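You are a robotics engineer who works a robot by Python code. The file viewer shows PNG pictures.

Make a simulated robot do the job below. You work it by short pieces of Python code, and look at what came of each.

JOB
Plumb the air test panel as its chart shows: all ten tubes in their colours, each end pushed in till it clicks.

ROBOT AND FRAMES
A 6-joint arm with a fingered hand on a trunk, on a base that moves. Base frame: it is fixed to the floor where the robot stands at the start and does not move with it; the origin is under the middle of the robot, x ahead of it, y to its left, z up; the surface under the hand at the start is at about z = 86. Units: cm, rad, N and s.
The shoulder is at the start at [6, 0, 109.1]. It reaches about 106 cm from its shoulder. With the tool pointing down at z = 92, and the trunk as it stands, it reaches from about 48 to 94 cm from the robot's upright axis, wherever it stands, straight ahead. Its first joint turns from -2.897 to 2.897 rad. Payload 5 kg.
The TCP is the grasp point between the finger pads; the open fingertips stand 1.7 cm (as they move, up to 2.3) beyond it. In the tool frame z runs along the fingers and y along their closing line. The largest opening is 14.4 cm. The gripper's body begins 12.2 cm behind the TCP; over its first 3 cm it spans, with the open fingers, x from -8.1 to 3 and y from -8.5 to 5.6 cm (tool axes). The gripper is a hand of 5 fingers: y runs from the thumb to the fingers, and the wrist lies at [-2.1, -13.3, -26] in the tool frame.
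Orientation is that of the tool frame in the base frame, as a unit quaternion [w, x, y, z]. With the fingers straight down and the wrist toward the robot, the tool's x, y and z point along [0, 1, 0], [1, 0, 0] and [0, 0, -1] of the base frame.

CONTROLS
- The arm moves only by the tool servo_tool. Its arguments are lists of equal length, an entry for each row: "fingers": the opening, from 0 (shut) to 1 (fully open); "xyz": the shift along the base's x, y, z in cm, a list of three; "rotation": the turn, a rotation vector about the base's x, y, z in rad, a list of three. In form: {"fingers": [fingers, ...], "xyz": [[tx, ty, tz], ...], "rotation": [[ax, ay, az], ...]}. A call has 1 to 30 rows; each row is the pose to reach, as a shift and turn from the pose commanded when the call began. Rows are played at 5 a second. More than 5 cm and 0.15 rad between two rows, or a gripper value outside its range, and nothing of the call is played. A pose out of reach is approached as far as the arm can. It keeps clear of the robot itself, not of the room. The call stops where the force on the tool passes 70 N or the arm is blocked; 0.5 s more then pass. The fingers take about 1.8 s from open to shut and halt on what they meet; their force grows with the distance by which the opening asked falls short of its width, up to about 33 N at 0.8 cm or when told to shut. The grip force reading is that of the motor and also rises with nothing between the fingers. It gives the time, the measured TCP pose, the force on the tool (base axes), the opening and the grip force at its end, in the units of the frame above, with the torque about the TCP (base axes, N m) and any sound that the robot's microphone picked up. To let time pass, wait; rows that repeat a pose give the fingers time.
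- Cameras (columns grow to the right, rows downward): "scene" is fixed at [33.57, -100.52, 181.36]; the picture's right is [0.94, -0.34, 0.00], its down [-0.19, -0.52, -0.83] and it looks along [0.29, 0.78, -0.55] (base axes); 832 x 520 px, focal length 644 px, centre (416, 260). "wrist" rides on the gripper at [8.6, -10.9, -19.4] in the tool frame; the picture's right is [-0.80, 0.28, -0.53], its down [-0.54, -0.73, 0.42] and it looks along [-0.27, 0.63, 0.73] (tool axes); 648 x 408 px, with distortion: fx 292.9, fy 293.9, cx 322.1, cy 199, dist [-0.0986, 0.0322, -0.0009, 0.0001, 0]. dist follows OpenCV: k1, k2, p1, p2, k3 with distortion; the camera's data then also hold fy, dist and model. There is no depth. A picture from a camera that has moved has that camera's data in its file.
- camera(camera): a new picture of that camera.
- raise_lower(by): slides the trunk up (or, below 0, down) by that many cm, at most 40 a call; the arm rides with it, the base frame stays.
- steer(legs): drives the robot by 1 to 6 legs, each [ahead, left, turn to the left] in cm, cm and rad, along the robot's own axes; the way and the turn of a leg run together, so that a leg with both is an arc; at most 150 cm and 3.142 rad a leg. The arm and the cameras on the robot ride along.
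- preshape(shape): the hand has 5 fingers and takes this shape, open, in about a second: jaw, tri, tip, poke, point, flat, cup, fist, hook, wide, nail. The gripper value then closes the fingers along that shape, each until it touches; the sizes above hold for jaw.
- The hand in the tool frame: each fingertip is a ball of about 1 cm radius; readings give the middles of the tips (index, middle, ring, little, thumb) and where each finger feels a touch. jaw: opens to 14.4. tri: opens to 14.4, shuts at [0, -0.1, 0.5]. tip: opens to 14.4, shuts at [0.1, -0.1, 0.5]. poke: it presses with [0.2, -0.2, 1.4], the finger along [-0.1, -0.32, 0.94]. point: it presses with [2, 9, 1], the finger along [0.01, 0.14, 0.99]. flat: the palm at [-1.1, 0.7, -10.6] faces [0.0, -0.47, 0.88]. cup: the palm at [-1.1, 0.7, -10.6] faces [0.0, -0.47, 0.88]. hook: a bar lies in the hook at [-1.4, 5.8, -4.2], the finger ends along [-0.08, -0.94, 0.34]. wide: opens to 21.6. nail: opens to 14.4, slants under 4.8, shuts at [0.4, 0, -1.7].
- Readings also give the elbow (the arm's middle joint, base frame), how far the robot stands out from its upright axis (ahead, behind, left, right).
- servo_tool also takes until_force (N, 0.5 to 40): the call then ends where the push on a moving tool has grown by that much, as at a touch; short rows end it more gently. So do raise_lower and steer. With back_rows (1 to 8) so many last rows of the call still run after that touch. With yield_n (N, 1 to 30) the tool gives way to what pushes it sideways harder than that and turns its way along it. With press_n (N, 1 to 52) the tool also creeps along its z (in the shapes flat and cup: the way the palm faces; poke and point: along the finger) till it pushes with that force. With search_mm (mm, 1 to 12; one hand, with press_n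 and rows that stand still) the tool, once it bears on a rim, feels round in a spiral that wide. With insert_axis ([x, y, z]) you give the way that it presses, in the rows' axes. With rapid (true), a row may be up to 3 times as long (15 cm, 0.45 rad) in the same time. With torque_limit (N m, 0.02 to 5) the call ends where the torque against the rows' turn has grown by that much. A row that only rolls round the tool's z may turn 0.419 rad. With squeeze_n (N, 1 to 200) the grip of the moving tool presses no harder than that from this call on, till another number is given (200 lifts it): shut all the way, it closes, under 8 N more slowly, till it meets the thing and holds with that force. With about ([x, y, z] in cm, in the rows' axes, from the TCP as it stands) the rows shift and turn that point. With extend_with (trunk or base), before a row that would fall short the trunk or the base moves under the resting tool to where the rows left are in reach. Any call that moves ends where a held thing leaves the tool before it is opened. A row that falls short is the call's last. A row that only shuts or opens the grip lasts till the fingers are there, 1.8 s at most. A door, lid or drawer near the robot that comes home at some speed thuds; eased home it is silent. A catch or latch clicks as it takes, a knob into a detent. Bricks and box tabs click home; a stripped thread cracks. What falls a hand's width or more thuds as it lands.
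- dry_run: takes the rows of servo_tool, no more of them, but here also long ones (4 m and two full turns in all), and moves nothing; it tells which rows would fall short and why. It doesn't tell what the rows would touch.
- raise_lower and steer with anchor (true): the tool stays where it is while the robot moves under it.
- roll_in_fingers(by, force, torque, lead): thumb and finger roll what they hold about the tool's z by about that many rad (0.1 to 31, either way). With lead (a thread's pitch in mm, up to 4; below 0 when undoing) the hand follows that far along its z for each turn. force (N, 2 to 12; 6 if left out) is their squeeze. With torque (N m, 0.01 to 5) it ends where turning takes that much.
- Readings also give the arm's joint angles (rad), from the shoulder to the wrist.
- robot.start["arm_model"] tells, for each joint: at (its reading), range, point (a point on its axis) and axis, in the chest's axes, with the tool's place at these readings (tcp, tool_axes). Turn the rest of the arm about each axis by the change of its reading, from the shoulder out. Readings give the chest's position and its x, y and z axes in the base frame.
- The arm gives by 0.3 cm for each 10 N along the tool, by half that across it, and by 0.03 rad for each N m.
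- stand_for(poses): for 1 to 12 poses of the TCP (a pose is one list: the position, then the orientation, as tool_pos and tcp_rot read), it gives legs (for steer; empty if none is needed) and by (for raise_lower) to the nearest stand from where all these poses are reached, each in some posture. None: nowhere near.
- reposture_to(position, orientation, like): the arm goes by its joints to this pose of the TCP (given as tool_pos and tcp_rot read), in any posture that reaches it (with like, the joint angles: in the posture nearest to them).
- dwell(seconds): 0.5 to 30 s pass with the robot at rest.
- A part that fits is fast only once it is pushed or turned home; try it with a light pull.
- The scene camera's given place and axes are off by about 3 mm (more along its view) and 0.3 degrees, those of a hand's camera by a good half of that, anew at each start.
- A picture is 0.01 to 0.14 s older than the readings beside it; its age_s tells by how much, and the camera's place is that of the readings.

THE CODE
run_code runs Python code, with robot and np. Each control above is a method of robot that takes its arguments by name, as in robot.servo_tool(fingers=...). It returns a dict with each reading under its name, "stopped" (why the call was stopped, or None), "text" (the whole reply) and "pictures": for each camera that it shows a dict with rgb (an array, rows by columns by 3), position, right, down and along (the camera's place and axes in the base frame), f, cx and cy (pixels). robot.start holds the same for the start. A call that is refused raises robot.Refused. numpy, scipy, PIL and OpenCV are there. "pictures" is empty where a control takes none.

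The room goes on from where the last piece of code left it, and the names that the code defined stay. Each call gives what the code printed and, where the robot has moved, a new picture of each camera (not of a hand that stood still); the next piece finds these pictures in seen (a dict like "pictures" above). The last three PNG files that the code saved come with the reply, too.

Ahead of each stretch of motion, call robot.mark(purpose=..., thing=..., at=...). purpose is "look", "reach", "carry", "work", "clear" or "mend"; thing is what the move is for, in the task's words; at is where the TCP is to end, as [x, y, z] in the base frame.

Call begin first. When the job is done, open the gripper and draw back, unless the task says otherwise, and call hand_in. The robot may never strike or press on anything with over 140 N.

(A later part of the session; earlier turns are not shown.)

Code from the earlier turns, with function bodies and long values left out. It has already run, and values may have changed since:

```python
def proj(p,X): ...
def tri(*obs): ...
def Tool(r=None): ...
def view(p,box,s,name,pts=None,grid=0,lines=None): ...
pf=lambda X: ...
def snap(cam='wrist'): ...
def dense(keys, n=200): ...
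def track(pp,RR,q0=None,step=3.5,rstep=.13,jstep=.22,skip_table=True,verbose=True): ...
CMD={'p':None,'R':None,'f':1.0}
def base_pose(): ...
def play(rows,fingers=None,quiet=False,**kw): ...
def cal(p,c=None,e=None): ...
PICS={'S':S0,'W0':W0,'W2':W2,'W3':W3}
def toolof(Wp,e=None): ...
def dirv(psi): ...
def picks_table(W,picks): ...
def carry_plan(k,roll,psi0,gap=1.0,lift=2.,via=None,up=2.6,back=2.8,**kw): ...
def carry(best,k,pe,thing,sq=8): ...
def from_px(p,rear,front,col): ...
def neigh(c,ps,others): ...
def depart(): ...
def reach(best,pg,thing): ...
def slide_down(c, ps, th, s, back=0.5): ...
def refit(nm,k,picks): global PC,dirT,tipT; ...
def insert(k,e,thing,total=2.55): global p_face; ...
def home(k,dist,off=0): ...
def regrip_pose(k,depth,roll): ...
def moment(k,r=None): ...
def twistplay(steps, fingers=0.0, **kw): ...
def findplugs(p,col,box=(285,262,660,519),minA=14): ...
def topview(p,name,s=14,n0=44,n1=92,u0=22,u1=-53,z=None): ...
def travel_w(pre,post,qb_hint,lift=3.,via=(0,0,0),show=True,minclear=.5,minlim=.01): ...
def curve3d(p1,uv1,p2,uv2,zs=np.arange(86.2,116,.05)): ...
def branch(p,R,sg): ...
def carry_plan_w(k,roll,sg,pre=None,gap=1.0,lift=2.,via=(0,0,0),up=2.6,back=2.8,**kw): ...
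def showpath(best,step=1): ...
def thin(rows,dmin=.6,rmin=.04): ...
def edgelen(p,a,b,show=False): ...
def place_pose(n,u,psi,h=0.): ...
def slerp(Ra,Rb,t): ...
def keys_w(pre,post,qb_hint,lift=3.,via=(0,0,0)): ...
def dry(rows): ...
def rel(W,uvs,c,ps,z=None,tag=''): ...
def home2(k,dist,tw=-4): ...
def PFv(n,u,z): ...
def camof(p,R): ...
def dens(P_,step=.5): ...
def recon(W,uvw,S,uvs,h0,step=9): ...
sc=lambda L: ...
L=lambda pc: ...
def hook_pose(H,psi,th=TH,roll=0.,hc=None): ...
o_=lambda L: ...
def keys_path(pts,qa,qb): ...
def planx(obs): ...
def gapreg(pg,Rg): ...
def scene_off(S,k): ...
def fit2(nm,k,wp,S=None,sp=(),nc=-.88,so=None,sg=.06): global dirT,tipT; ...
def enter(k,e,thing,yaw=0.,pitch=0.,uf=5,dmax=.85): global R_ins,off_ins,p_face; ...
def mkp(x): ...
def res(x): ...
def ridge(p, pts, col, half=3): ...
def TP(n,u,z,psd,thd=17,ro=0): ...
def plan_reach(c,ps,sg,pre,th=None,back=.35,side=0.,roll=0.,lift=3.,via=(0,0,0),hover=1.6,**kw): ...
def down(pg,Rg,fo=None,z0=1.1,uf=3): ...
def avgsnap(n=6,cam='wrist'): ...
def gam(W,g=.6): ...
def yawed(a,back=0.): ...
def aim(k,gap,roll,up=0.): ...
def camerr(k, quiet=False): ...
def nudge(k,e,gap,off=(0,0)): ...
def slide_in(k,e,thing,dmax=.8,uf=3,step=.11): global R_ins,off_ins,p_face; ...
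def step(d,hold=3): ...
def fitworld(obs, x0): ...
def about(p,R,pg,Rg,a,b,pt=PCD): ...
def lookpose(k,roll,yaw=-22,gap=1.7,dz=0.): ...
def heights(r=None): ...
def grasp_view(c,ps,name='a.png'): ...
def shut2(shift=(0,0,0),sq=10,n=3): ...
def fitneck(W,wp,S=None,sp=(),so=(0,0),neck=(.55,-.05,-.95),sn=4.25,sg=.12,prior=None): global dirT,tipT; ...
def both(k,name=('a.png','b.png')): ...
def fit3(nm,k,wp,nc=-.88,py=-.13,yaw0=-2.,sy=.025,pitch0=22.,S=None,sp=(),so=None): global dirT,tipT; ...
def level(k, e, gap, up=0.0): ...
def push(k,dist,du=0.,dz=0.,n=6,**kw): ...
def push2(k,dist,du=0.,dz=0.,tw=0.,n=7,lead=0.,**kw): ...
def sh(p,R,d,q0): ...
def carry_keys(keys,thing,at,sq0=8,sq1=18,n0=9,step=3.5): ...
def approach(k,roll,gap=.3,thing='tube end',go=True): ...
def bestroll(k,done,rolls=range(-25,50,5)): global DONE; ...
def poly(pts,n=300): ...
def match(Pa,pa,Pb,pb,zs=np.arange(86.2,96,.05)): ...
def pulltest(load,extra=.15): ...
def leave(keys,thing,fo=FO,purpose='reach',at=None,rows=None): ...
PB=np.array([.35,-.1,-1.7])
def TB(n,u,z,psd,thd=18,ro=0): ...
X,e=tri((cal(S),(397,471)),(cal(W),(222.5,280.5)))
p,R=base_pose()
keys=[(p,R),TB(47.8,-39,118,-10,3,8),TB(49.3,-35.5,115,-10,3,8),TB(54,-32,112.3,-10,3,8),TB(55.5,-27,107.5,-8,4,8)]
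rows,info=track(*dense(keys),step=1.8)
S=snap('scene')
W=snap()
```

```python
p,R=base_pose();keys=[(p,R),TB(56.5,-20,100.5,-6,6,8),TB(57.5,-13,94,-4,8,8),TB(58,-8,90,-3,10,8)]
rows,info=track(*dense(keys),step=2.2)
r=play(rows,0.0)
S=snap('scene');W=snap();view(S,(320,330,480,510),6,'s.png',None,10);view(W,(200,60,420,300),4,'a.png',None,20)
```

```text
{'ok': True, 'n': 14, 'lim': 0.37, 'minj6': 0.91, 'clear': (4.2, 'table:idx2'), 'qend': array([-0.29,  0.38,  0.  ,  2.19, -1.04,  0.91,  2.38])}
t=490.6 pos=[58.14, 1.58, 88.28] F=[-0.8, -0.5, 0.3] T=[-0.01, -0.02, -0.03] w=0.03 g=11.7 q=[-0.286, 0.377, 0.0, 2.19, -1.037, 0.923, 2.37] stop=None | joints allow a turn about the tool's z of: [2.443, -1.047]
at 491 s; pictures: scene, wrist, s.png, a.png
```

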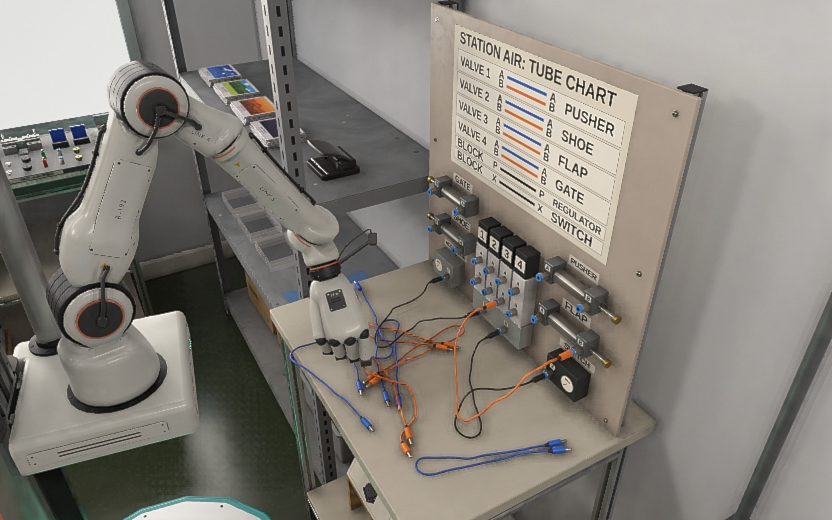

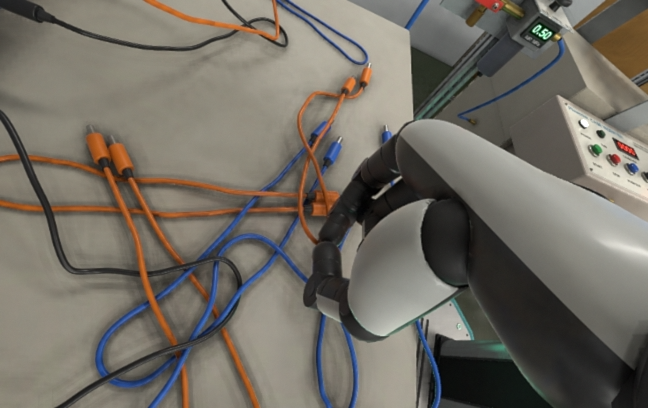

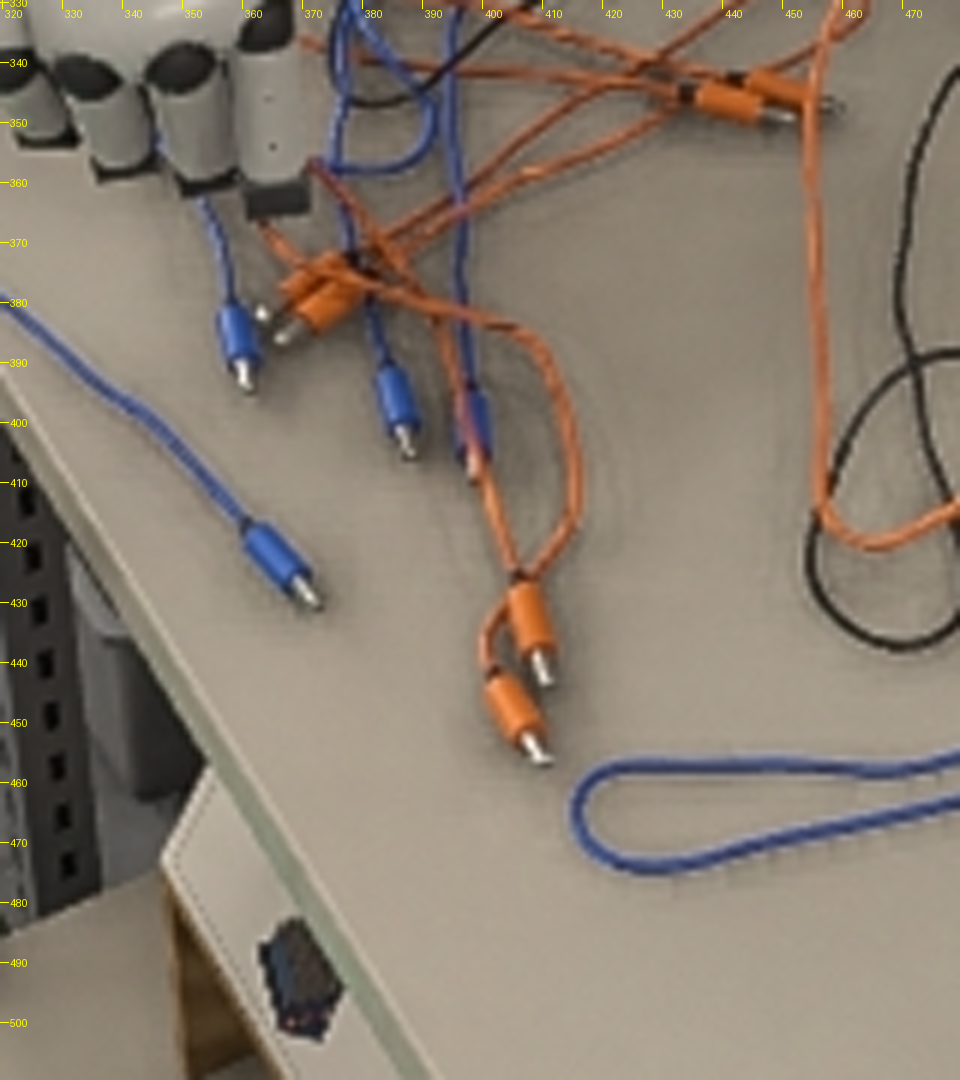

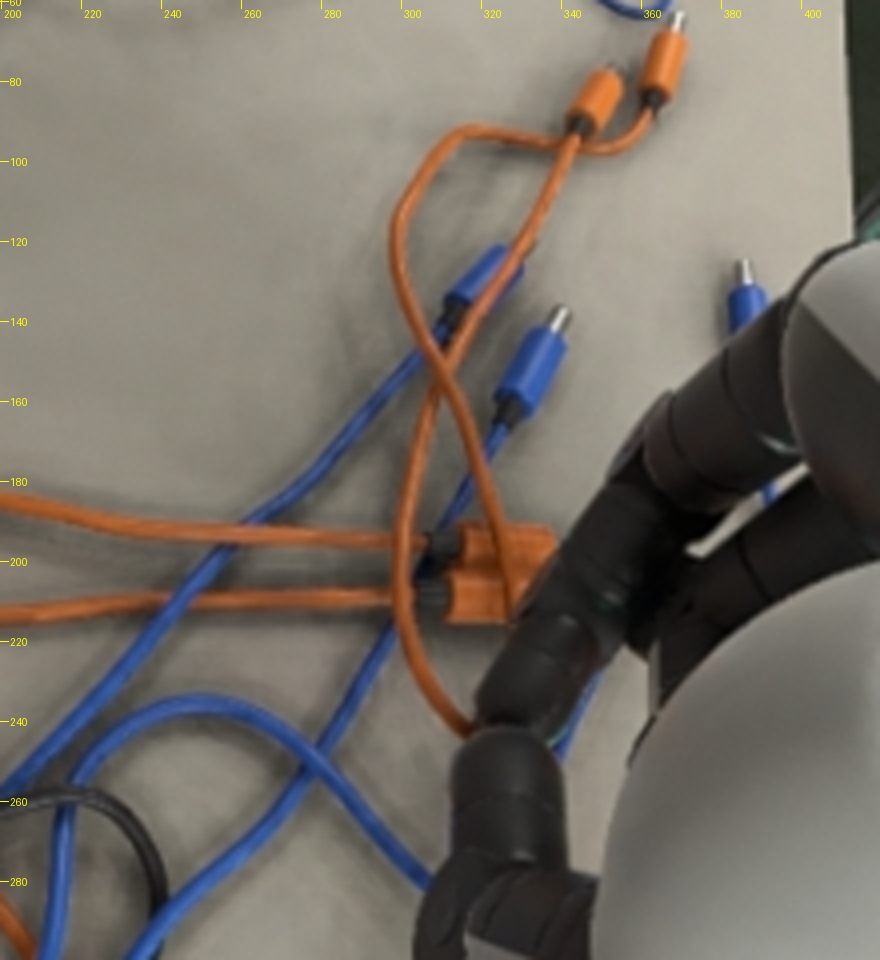

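```python
p,R=base_pose()
for ro in (8,0,-8):
    keys=[(p,R),TB(58.3,-7.3,89.8,25,10,(8+ro)/2),TB(58.5,-6.5,89.3,55,10,ro)]
    rows,info=track(*dense(keys),step=2.2)
```

```text
{'ok': True, 'n': 10, 'lim': 0.16, 'minj6': 0.25, 'clear': (3.5, 'table:idx2'), 'qend': array([-0.1 ,  0.26,  0.  ,  2.41, -1.71,  0.25,  2.32])}
{'ok': True, 'n': 11, 'lim': 0.09, 'minj6': 0.44, 'clear': (3.4, 'table:thb2'), 'qend': array([-0.17,  0.27,  0.  ,  2.48, -2.19,  0.44,  2.74])}
{'ok': True, 'n': 11, 'lim': 0.03, 'minj6': 0.67, 'clear': (2.7, 'table:thb2'), 'qend': array([-0.24,  0.3 ,  0.  ,  2.53, -2.39,  0.68,  2.87])}
at 491 s; pictures: none, as the robot has not moved
```

```python
keys=[(p,R),TB(59,-7.3,89.8,22,10,4),TB(60,-6.5,89.3,48,10,0)]
rows,info=track(*dense(keys),step=2.2)
r=play(rows,0.0)
S=snap('scene');W=snap();view(S,(320,330,480,510),6,'s.png',None,10);topview(S,'t.png')
```

```text
{'ok': True, 'n': 9, 'lim': 0.15, 'minj6': 0.5, 'clear': (3.4, 'table:thb2'), 'qend': array([-0.22,  0.31,  0.  ,  2.41, -1.93,  0.5 ,  2.6 ])}
t=492.7 pos=[59.98, 3.22, 87.57] F=[-0.3, -0.7, 0.5] T=[0.02, 0.03, 0.0] w=0.03 g=12.0 q=[-0.216, 0.304, 0.0, 2.412, -1.915, 0.503, 2.571] stop=None | joints allow a turn about the tool's z of: [3.142, -0.175]
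at 493 s; pictures: scene, wrist, s.png, t.png
```

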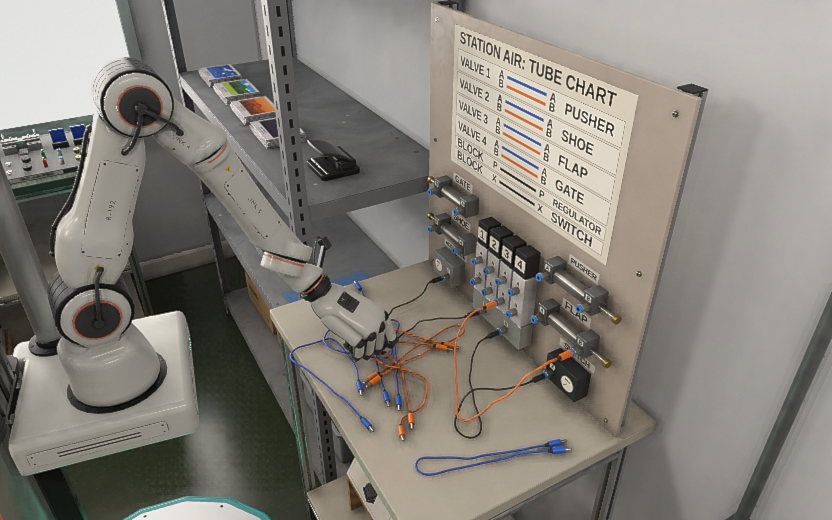

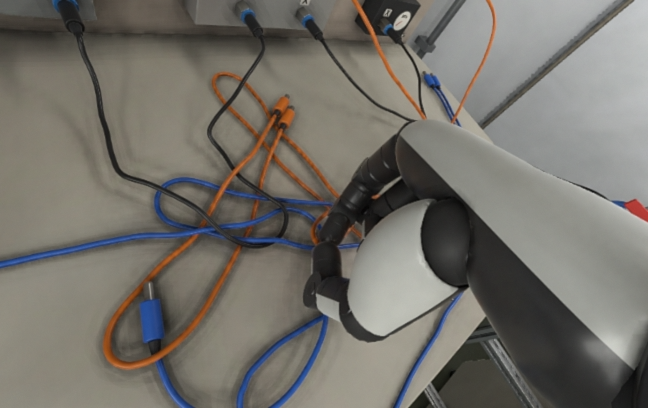

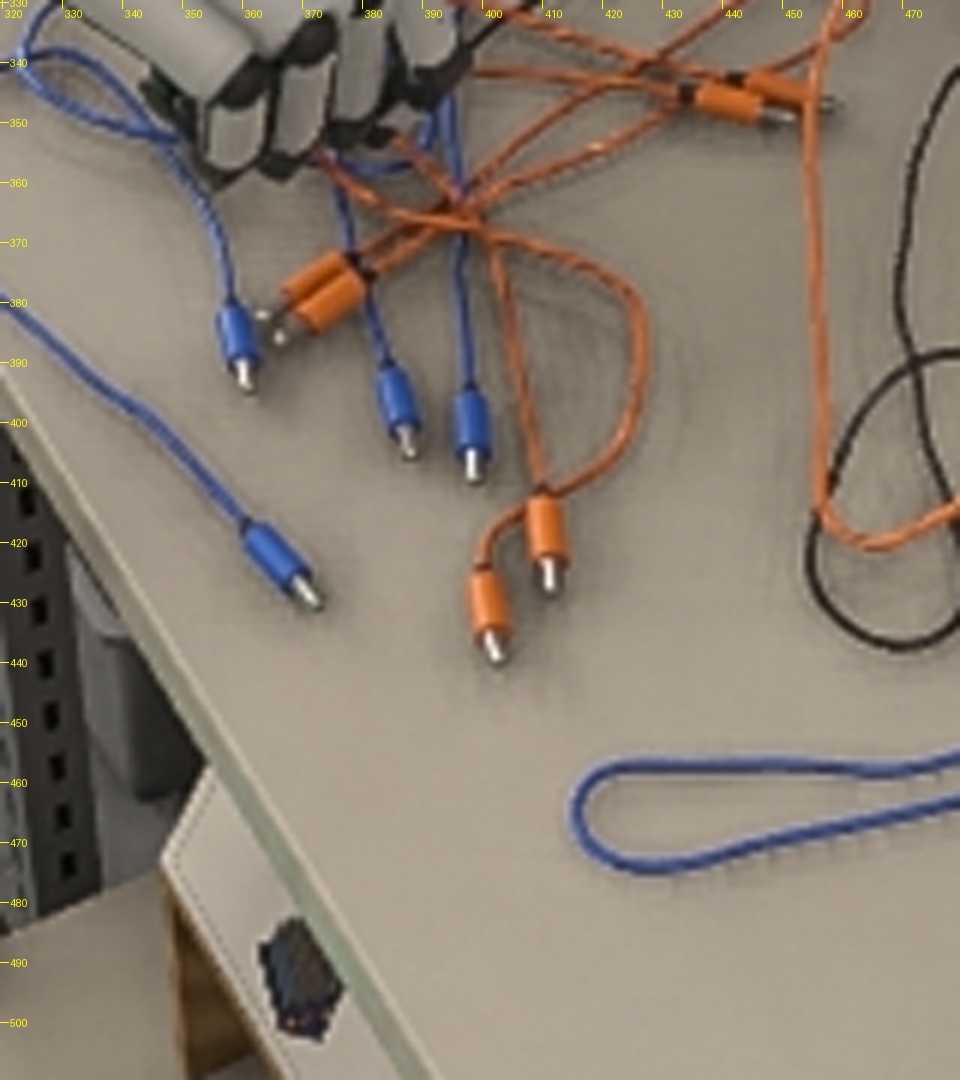

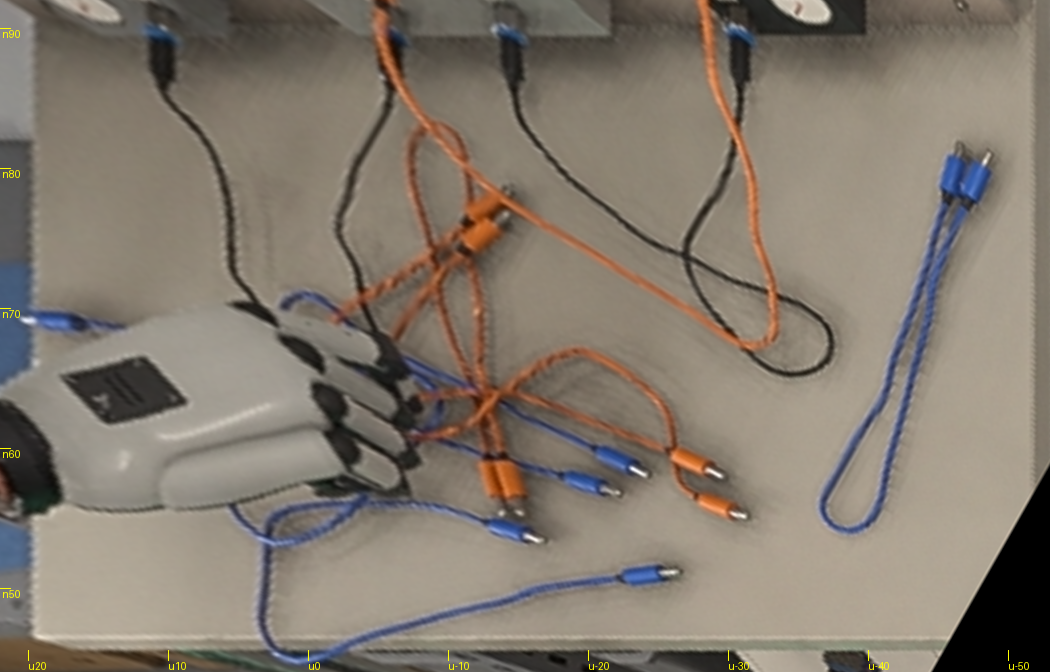

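```python
PICS['w3']=W;view(W,(80,150,330,408),5,'a.png',None,10);view(PICS['s2'],(315,300,410,360),12,'b.png',None,10)
```

```text
at 493 s; pictures: a.png, b.png
```

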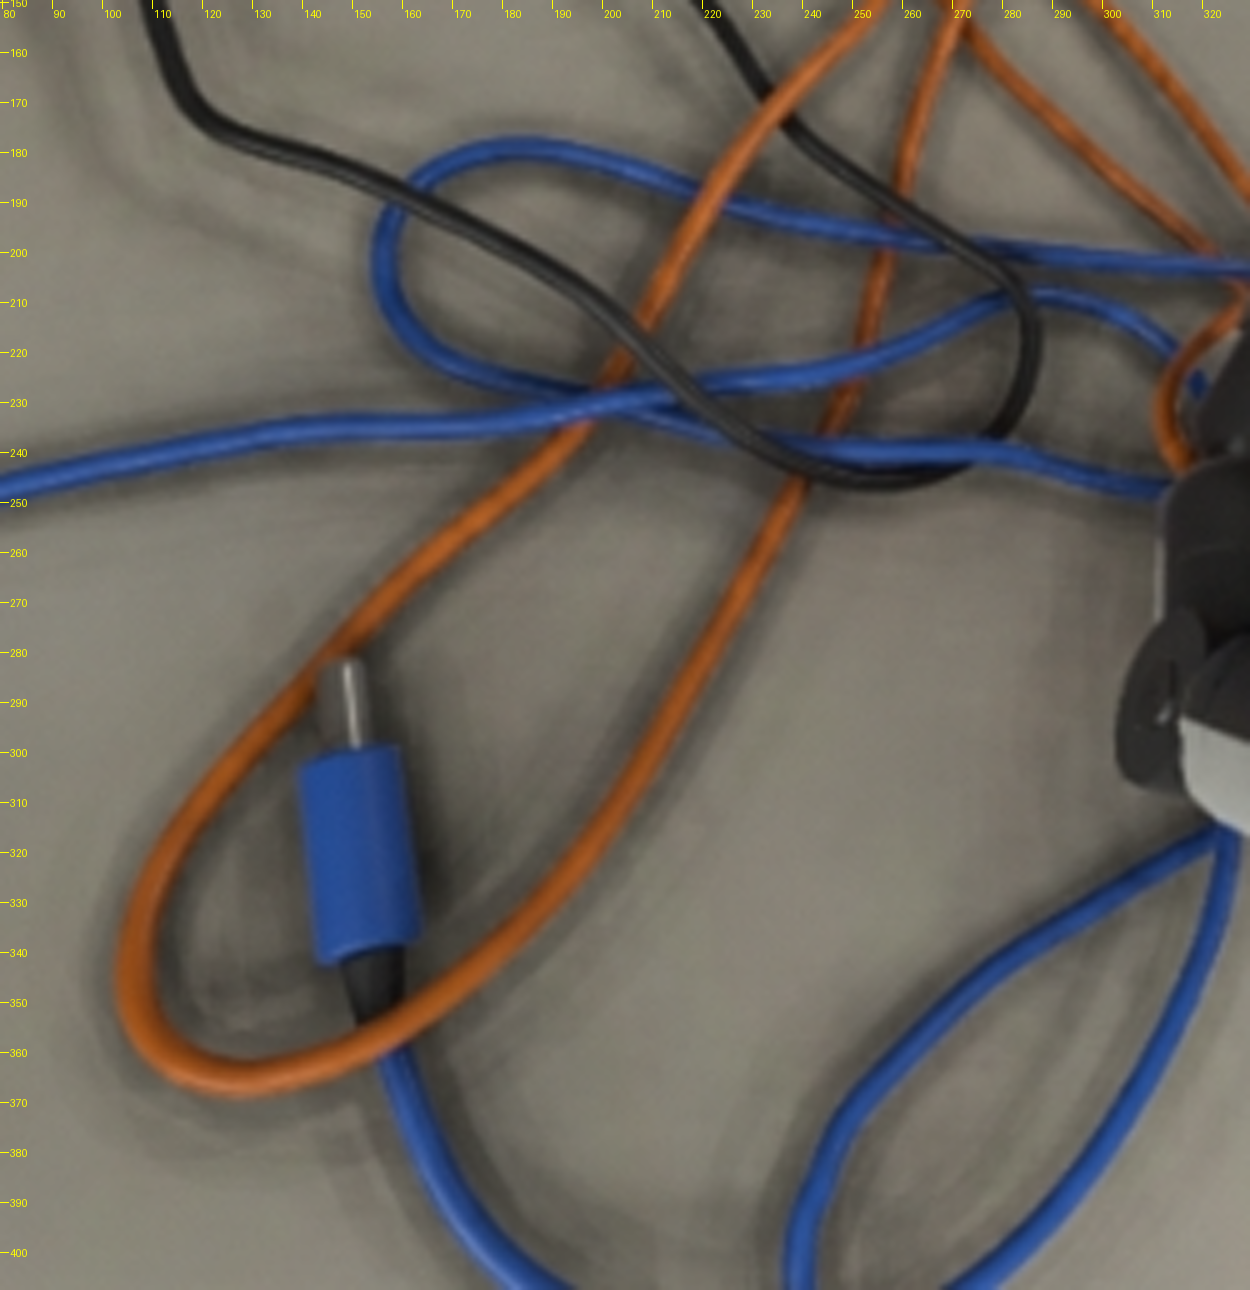

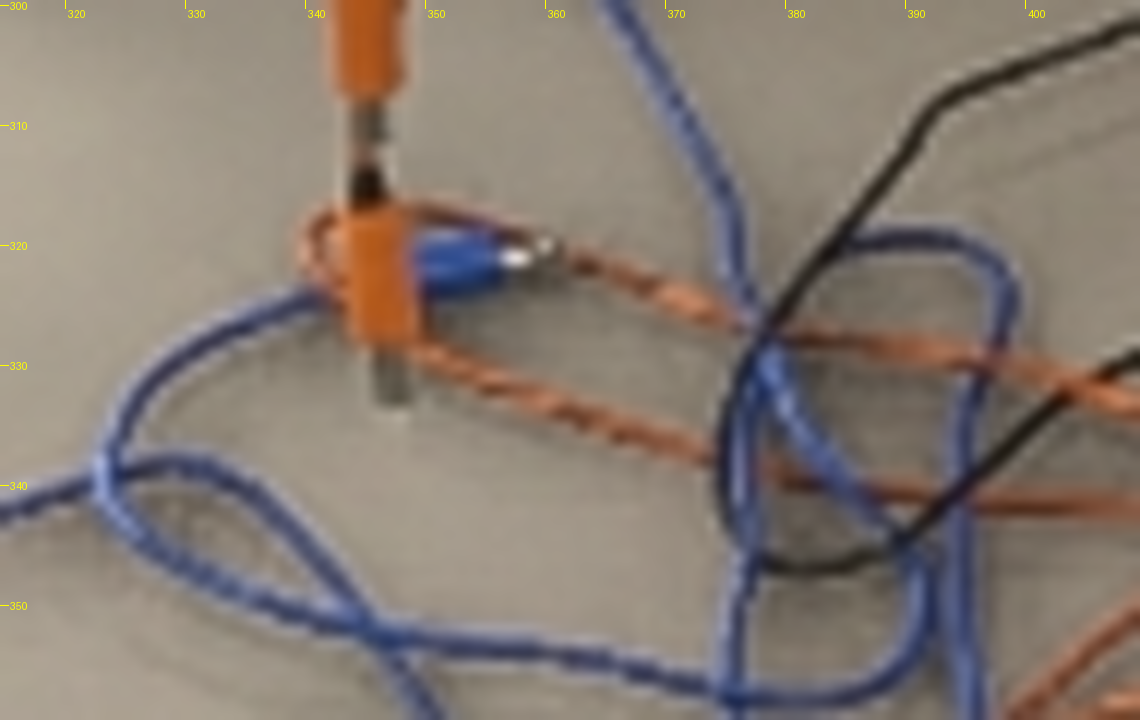

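```python
Wc=cal(PICS['w3']);Sc=cal(PICS['s2']);zs=np.arange(86.0,89,.03)
print('front leg');A=match(Wc,[(127,365),(142,362),(157,356),(175,343),(192,325),(206,304),(218,284),(229,265),(238,249),(251,226),(256,205),(262,175),(270,155)],Sc,[(340.5,320),(342,324),(349,328.5),(355,331),(365,334.5),(374,337.5),(385,340.5),(400,341.8),(420,343),(432,344.5)],zs)
print('upper leg');match(Wc,[(106.5,345),(112,322),(128,301),(146,280),(165,261),(188,240),(205,219),(220,190),(235,169),(252,153)],Sc,[(340.5,320),(342,317.5),(349,317),(356,318.5),(365,322),(374,326),(385,328.3),(397,329.8),(408,333),(425,338.5),(440,342.5)],zs)
c4,p4=picks_table(PICS['w3'],[(0,(147.5,281)),(1.3,(150,301)),(3.6,(153.5,339)),(4.4,(155.5,354))]);print(pf(c4))
```

```text
front leg
(127, 365) [59.7  7.4 86.5] err 0.1 range 86.0..86.8
(142, 362) [59.4  6.6 87.1] err 0.1 range 86.0..87.4
(157, 356) [59.3  5.8 86.7] err 0.0 range 86.0..88.0
(175, 343) [59.5  4.7 86.6] err 0.1 range 86.2..87.0
(192, 325) [60.   3.4 86.6] err 0.1 range 86.2..87.0
(206, 304) [60.9  2.  86.5] err 0.0 range 86.2..86.8
(218, 284) [61.8  0.7 86.4] err 0.1 range 86.0..86.7
(229, 265) [62.8 -0.6 86.3] err 0.0 range 86.0..86.6
(238, 249) [63.7 -1.8 86.2] err 0.1 range 86.0..86.5
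(251, 226) [65.2 -3.6 86.1] err 0.1 range 86.0..86.5
(256, 205) [66.8 -5.  86.1] err 0.1 range 86.0..86.4
(262, 175) [69.5 -6.9 86.1] err 0.1 range 86.0..86.4
(270, 155) [71.2 -8.6 86.5] err 0.1 range 86.2..86.7
upper leg
(106.5, 345) [61.3  8.  86.2] err 0.2 range 86.0..86.6
(112, 322) [62.4  7.4 86.2] err 0.0 range 86.0..86.5
(128, 301) [63.3  6.3 86.2] err 0.1 range 86.0..86.7
(146, 280) [64.2  4.9 86.1] err 0.1 range 86.0..86.6
(165, 261) [65.   3.3 86.1] err 0.1 range 86.0..86.6
(188, 240) [65.8  1.4 86.3] err 0.1 range 86.0..86.7
(205, 219) [66.8 -0.3 86.6] err 0.1 range 86.3..87.0
(220, 190) [68.8 -2.4 86.9] err 0.1 range 86.5..87.2
(235, 169) [70.3 -4.4 87. ] err 0.1 range 86.5..87.4
(252, 153) [71.4 -6.5 87.2] err 0.1 range 86.8..87.7
plug [59.71 15.43 86.7 ] psi -3.9 scale 1.03
[61.44  5.39 86.7 ]
at 493 s; pictures: none, as the robot has not moved
```

```python
rows=[TB(60,-6.5,88.7,48,10,0),TB(60,-6.5,88.3,48,10,0),TB(60,-6.5,88.3,48,10,0),TB(60,-6.5,88.3,48,10,0)]
robot.mark(purpose='clear',thing='orange tube',at=TB(60,-6.5,92,40,10,0)[0].tolist())
r=play(rows,[0,0,.08,.12],quiet=True)
pg,Rg=TB(61.1,1.7,87.15,-46,8,0)
keys=[rows[-1],TB(60,-6.5,90,48,10,0),TB(60.2,-5.5,92.5,30,10,0),TB(60.8,-1,92.5,-20,9,0),(pg+[0,0,3.6],Rg),(pg+[0,0,2.2],Rg)]
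rows,info=track(*dense(keys))
robot.mark(purpose='reach',thing='next orange tube',at=pg.tolist())
r=play(rows,list(np.linspace(.12,.10,len(rows))))
W=snap();T=toolof(W);view(W,(240,200,390,320),8,'a.png',{'PB':proj(cal(W),T[0]+T[1]@PB),'tgt':proj(cal(W),PFv(61.1,1.7,86.45))},10,[proj(cal(W),np.array(A))]);print(pf(T[0]+T[1]@PB))
S=snap('scene');view(S,(320,330,480,510),5,'s.png',None,10)
```

```text
{'ok': True, 'n': 16, 'lim': 0.15, 'minj6': 0.5, 'clear': (2.4, 'table:thb2'), 'qend': array([-0.44,  0.76,  0.  ,  1.59, -0.81,  1.67,  2.5 ])}
t=498.3 pos=[59.61, 11.54, 87.74] F=[-0.1, -1.0, -0.3] T=[0.02, 0.06, -0.02] w=1.48 g=0.0 q=[-0.438, 0.756, 0.0, 1.588, -0.815, 1.681, 2.494] stop=None | joints allow a turn about the tool's z of: [0.873, -2.618]
[61.05  1.7  89.47]
at 498 s; pictures: scene, wrist, a.png, s.png
```

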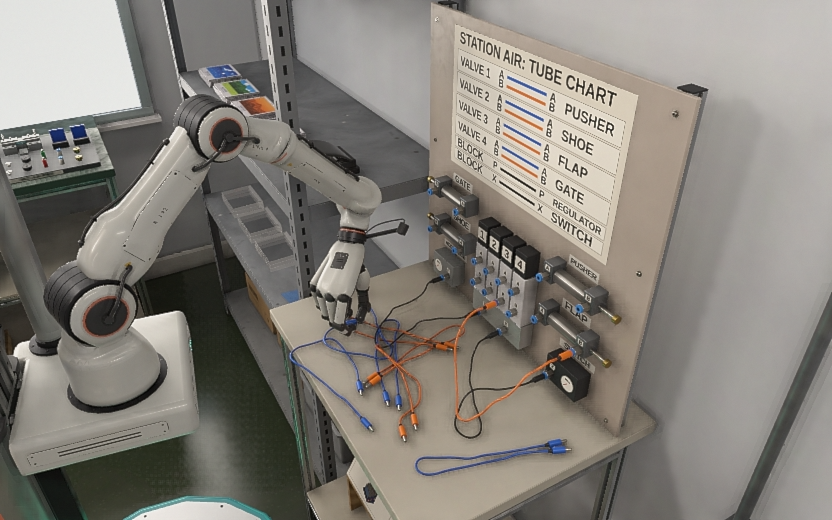

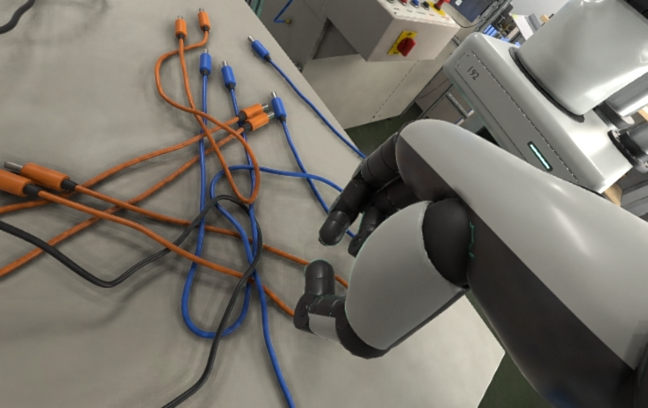

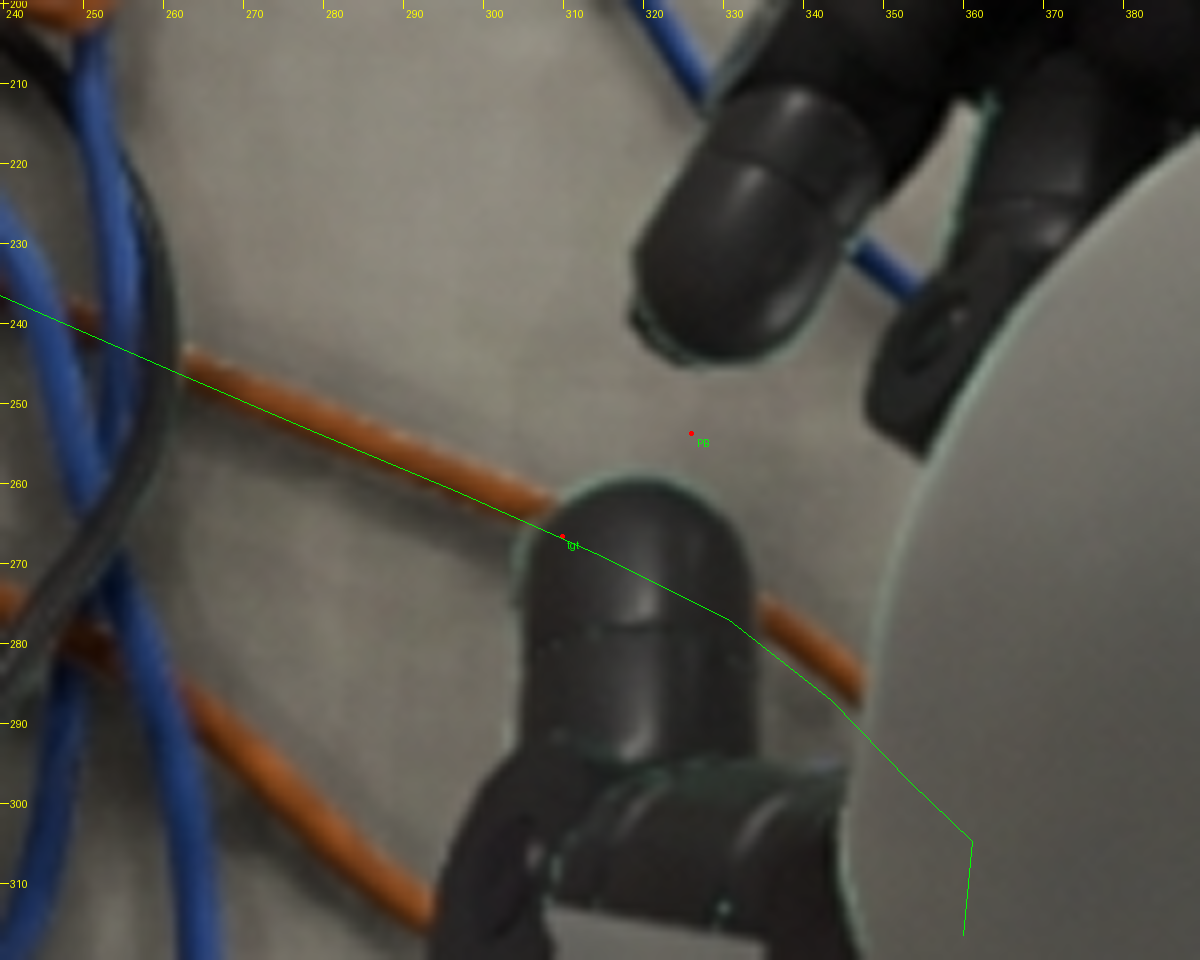

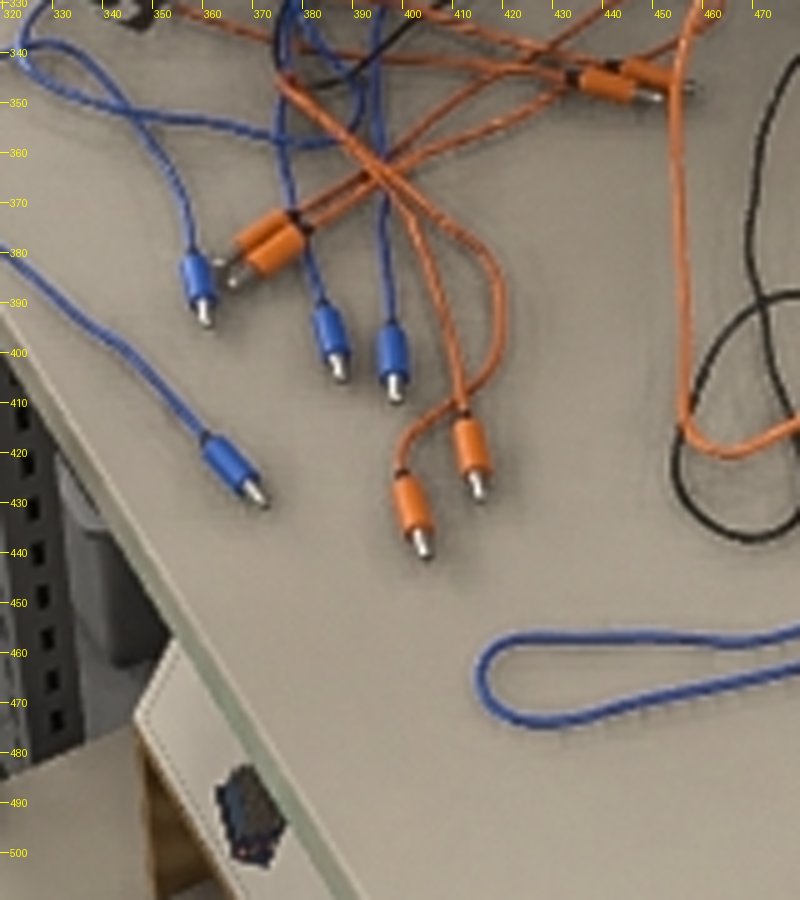

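```python
pg=pg+.12*Rg[:,1];r=down(pg,Rg,z0=1.3,uf=2.5)
W=snap();T=toolof(W);view(W,(260,210,370,300),7,'b.png',{'PB':proj(cal(W),T[0]+T[1]@PB)},10)
if max(heights())<1.35:
    r=shut2(sq=12,n=3);W=snap();view(W,(260,210,370,300),7,'a.png',None,10)
```

```text
t=500.6 pos=[59.61, 11.45, 85.37] F=[0.0, 0.4, 1.0] T=[-0.02, -0.04, 0.0] w=1.48 g=0.0 q=[-0.438, 0.796, 0.0, 1.587, -0.798, 1.634, 2.525] stop=stopped in row 8: the force on the tool changed by as much as was asked; the commanded pose now lies on the row's line, as far along as the tool got | touch: [-, -, -, -, [-0.23, -1.04, -0.65]] | joints allow a turn about the tool's z of: [0.873, -2.443] | stopped in row 8: the force on the tool changed by as much as was asked; the commanded pose now lies on the row's line, as far along as the tool got
ball heights [0.84, 1.14]
t=502.3 pos=[59.59, 11.5, 85.41] F=[0.3, 0.4, 1.0] T=[-0.01, 0.0, -0.02] w=0.0 g=12.1 q=[-0.436, 0.794, 0.0, 1.59, -0.798, 1.632, 2.525] stop=None | mean force: [-0.21, 0.24, 3.08] | joints allow a turn about the tool's z of: [0.873, -2.443]
[[0.52, 0.59, -1.5], [-1.14, -0.51, -7.46], [-3.52, -1.0, -8.49], [-5.11, -1.07, -9.41], [0.38, -0.98, -1.86]]
at 502 s; pictures: scene, wrist, b.png, a.png
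```

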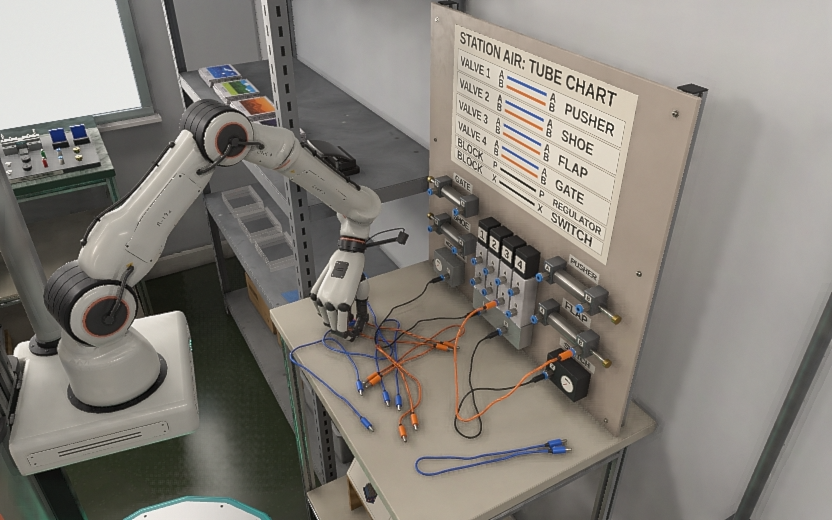

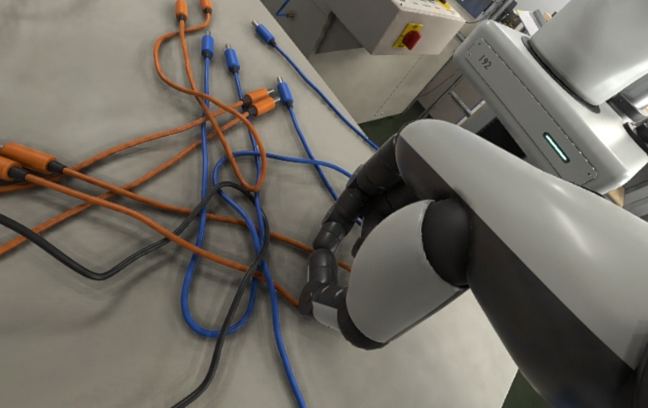

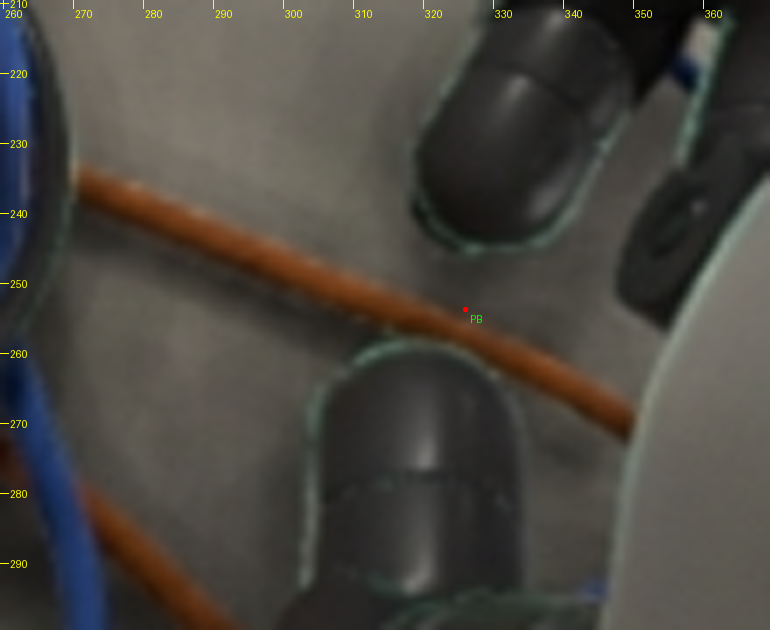

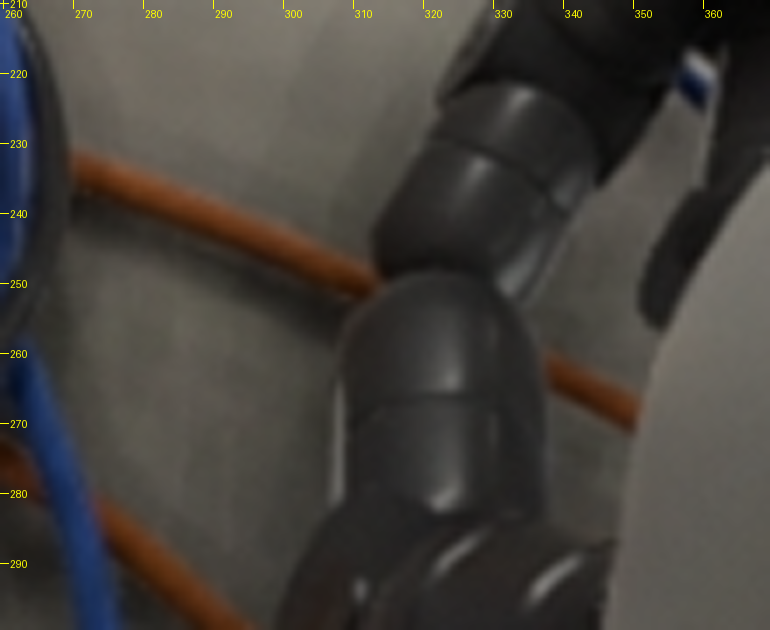

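```python
robot.mark(purpose='work',thing='pull orange tube out of the cluster',at=TB(45,2,122,-20,5,12)[0].tolist())
CMD['p']=None;p,R=Tool()
keys=[(p,R),(p+[0,0,1.2],R),TB(59.5,3,90,-44,8,3),TB(55,5,93,-35,7,9),TB(50.5,5,97,-25,5,12)]
rows,info=track(*dense(keys),step=1.5)
r=play(rows,0.0,until_force=6)
S=snap('scene');view(S,(280,250,480,440),6,'s.png',None,20);W=snap();view(W,(100,130,400,408),4,'a.png',None,20)
```

```text
{'ok': True, 'n': 13, 'lim': 0.41, 'minj6': 1.33, 'clear': (1.3, 'table:thb2'), 'qend': array([-0.56,  0.21,  0.  ,  2.16, -0.7 ,  1.33,  2.42])}
t=509.3 pos=[48.65, 13.5, 95.25] F=[0.8, 0.1, -0.5] T=[-0.01, 0.01, 0.03] w=0.0 g=5.5 q=[-0.555, 0.211, 0.0, 2.159, -0.702, 1.337, 2.421] stop=None | joints allow a turn about the tool's z of: [1.745, -1.047]
at 510 s; pictures: scene, wrist, s.png, a.png
```

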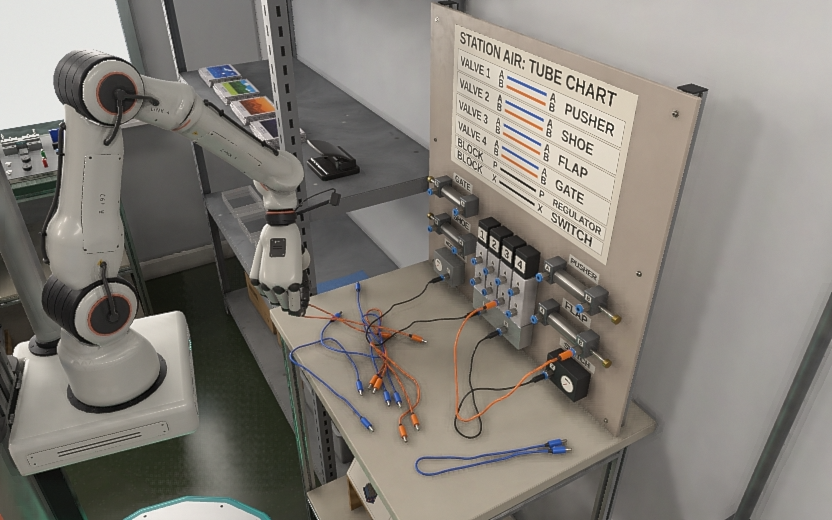

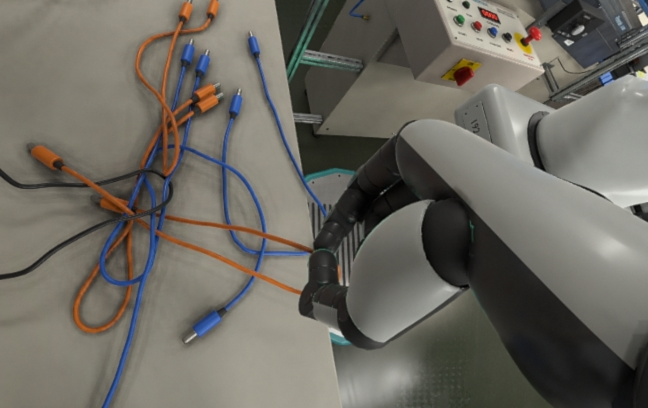

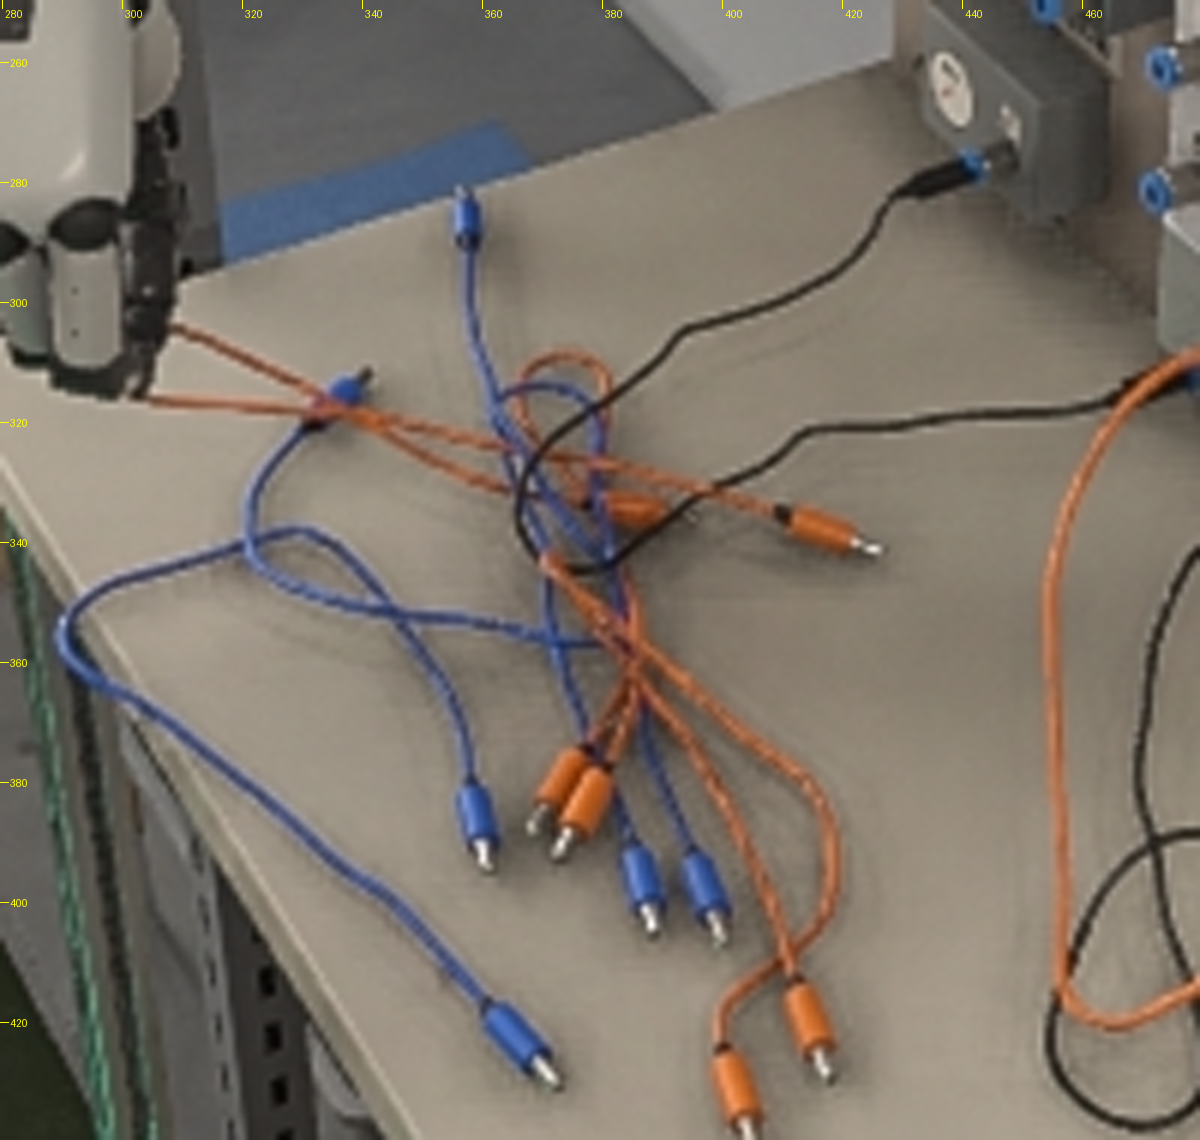

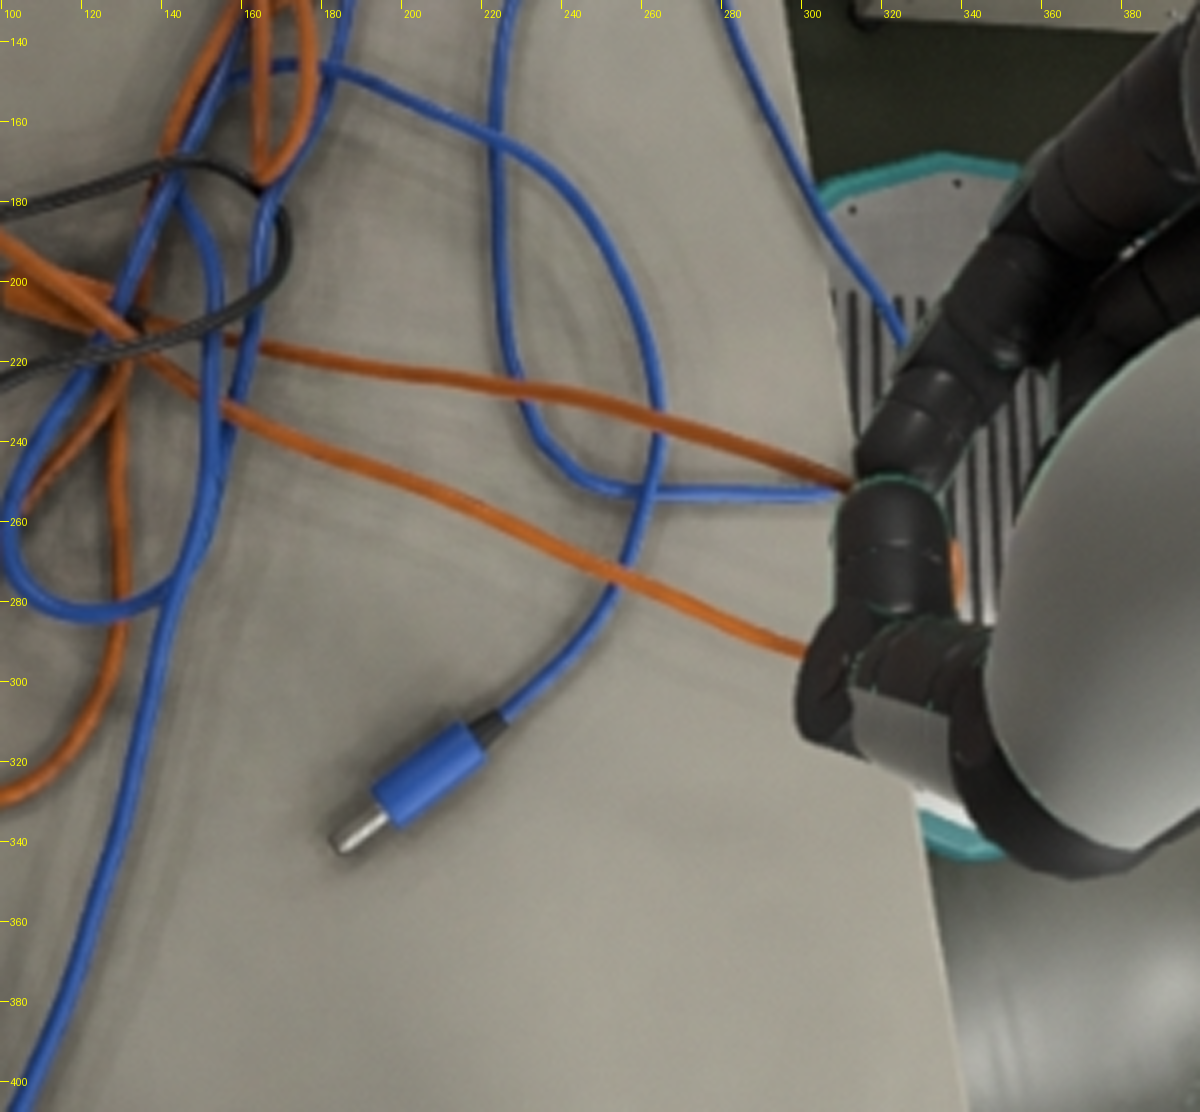

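```python
p,R=base_pose();keys=[(p,R),TB(47,4.5,103,-22,3,12),TB(45,3.5,110,-20,2,12)]
rows,info=track(*dense(keys),step=1.5)
r=play(rows,0.0,until_force=6,squeeze_n=20)
S=snap('scene');view(S,(260,230,480,440),5.5,'s.png',None,20);W=snap();view(W,(100,130,400,408),4,'a.png',None,20)
```

```text
{'ok': True, 'n': 12, 'lim': 0.35, 'minj6': 1.34, 'clear': (4.5, 'post:wrist'), 'qend': array([-0.56, -0.15,  0.  ,  2.19, -0.82,  1.73,  2.05])}
t=515.8 pos=[43.6, 11.22, 108.22] F=[0.3, 1.1, 0.1] T=[-0.04, -0.03, -0.02] w=0.0 g=8.8 q=[-0.552, -0.15, 0.0, 2.194, -0.815, 1.723, 2.051] stop=None | joints allow a turn about the tool's z of: [1.92, -1.047]
at 517 s; pictures: scene, wrist, s.png, a.png
```

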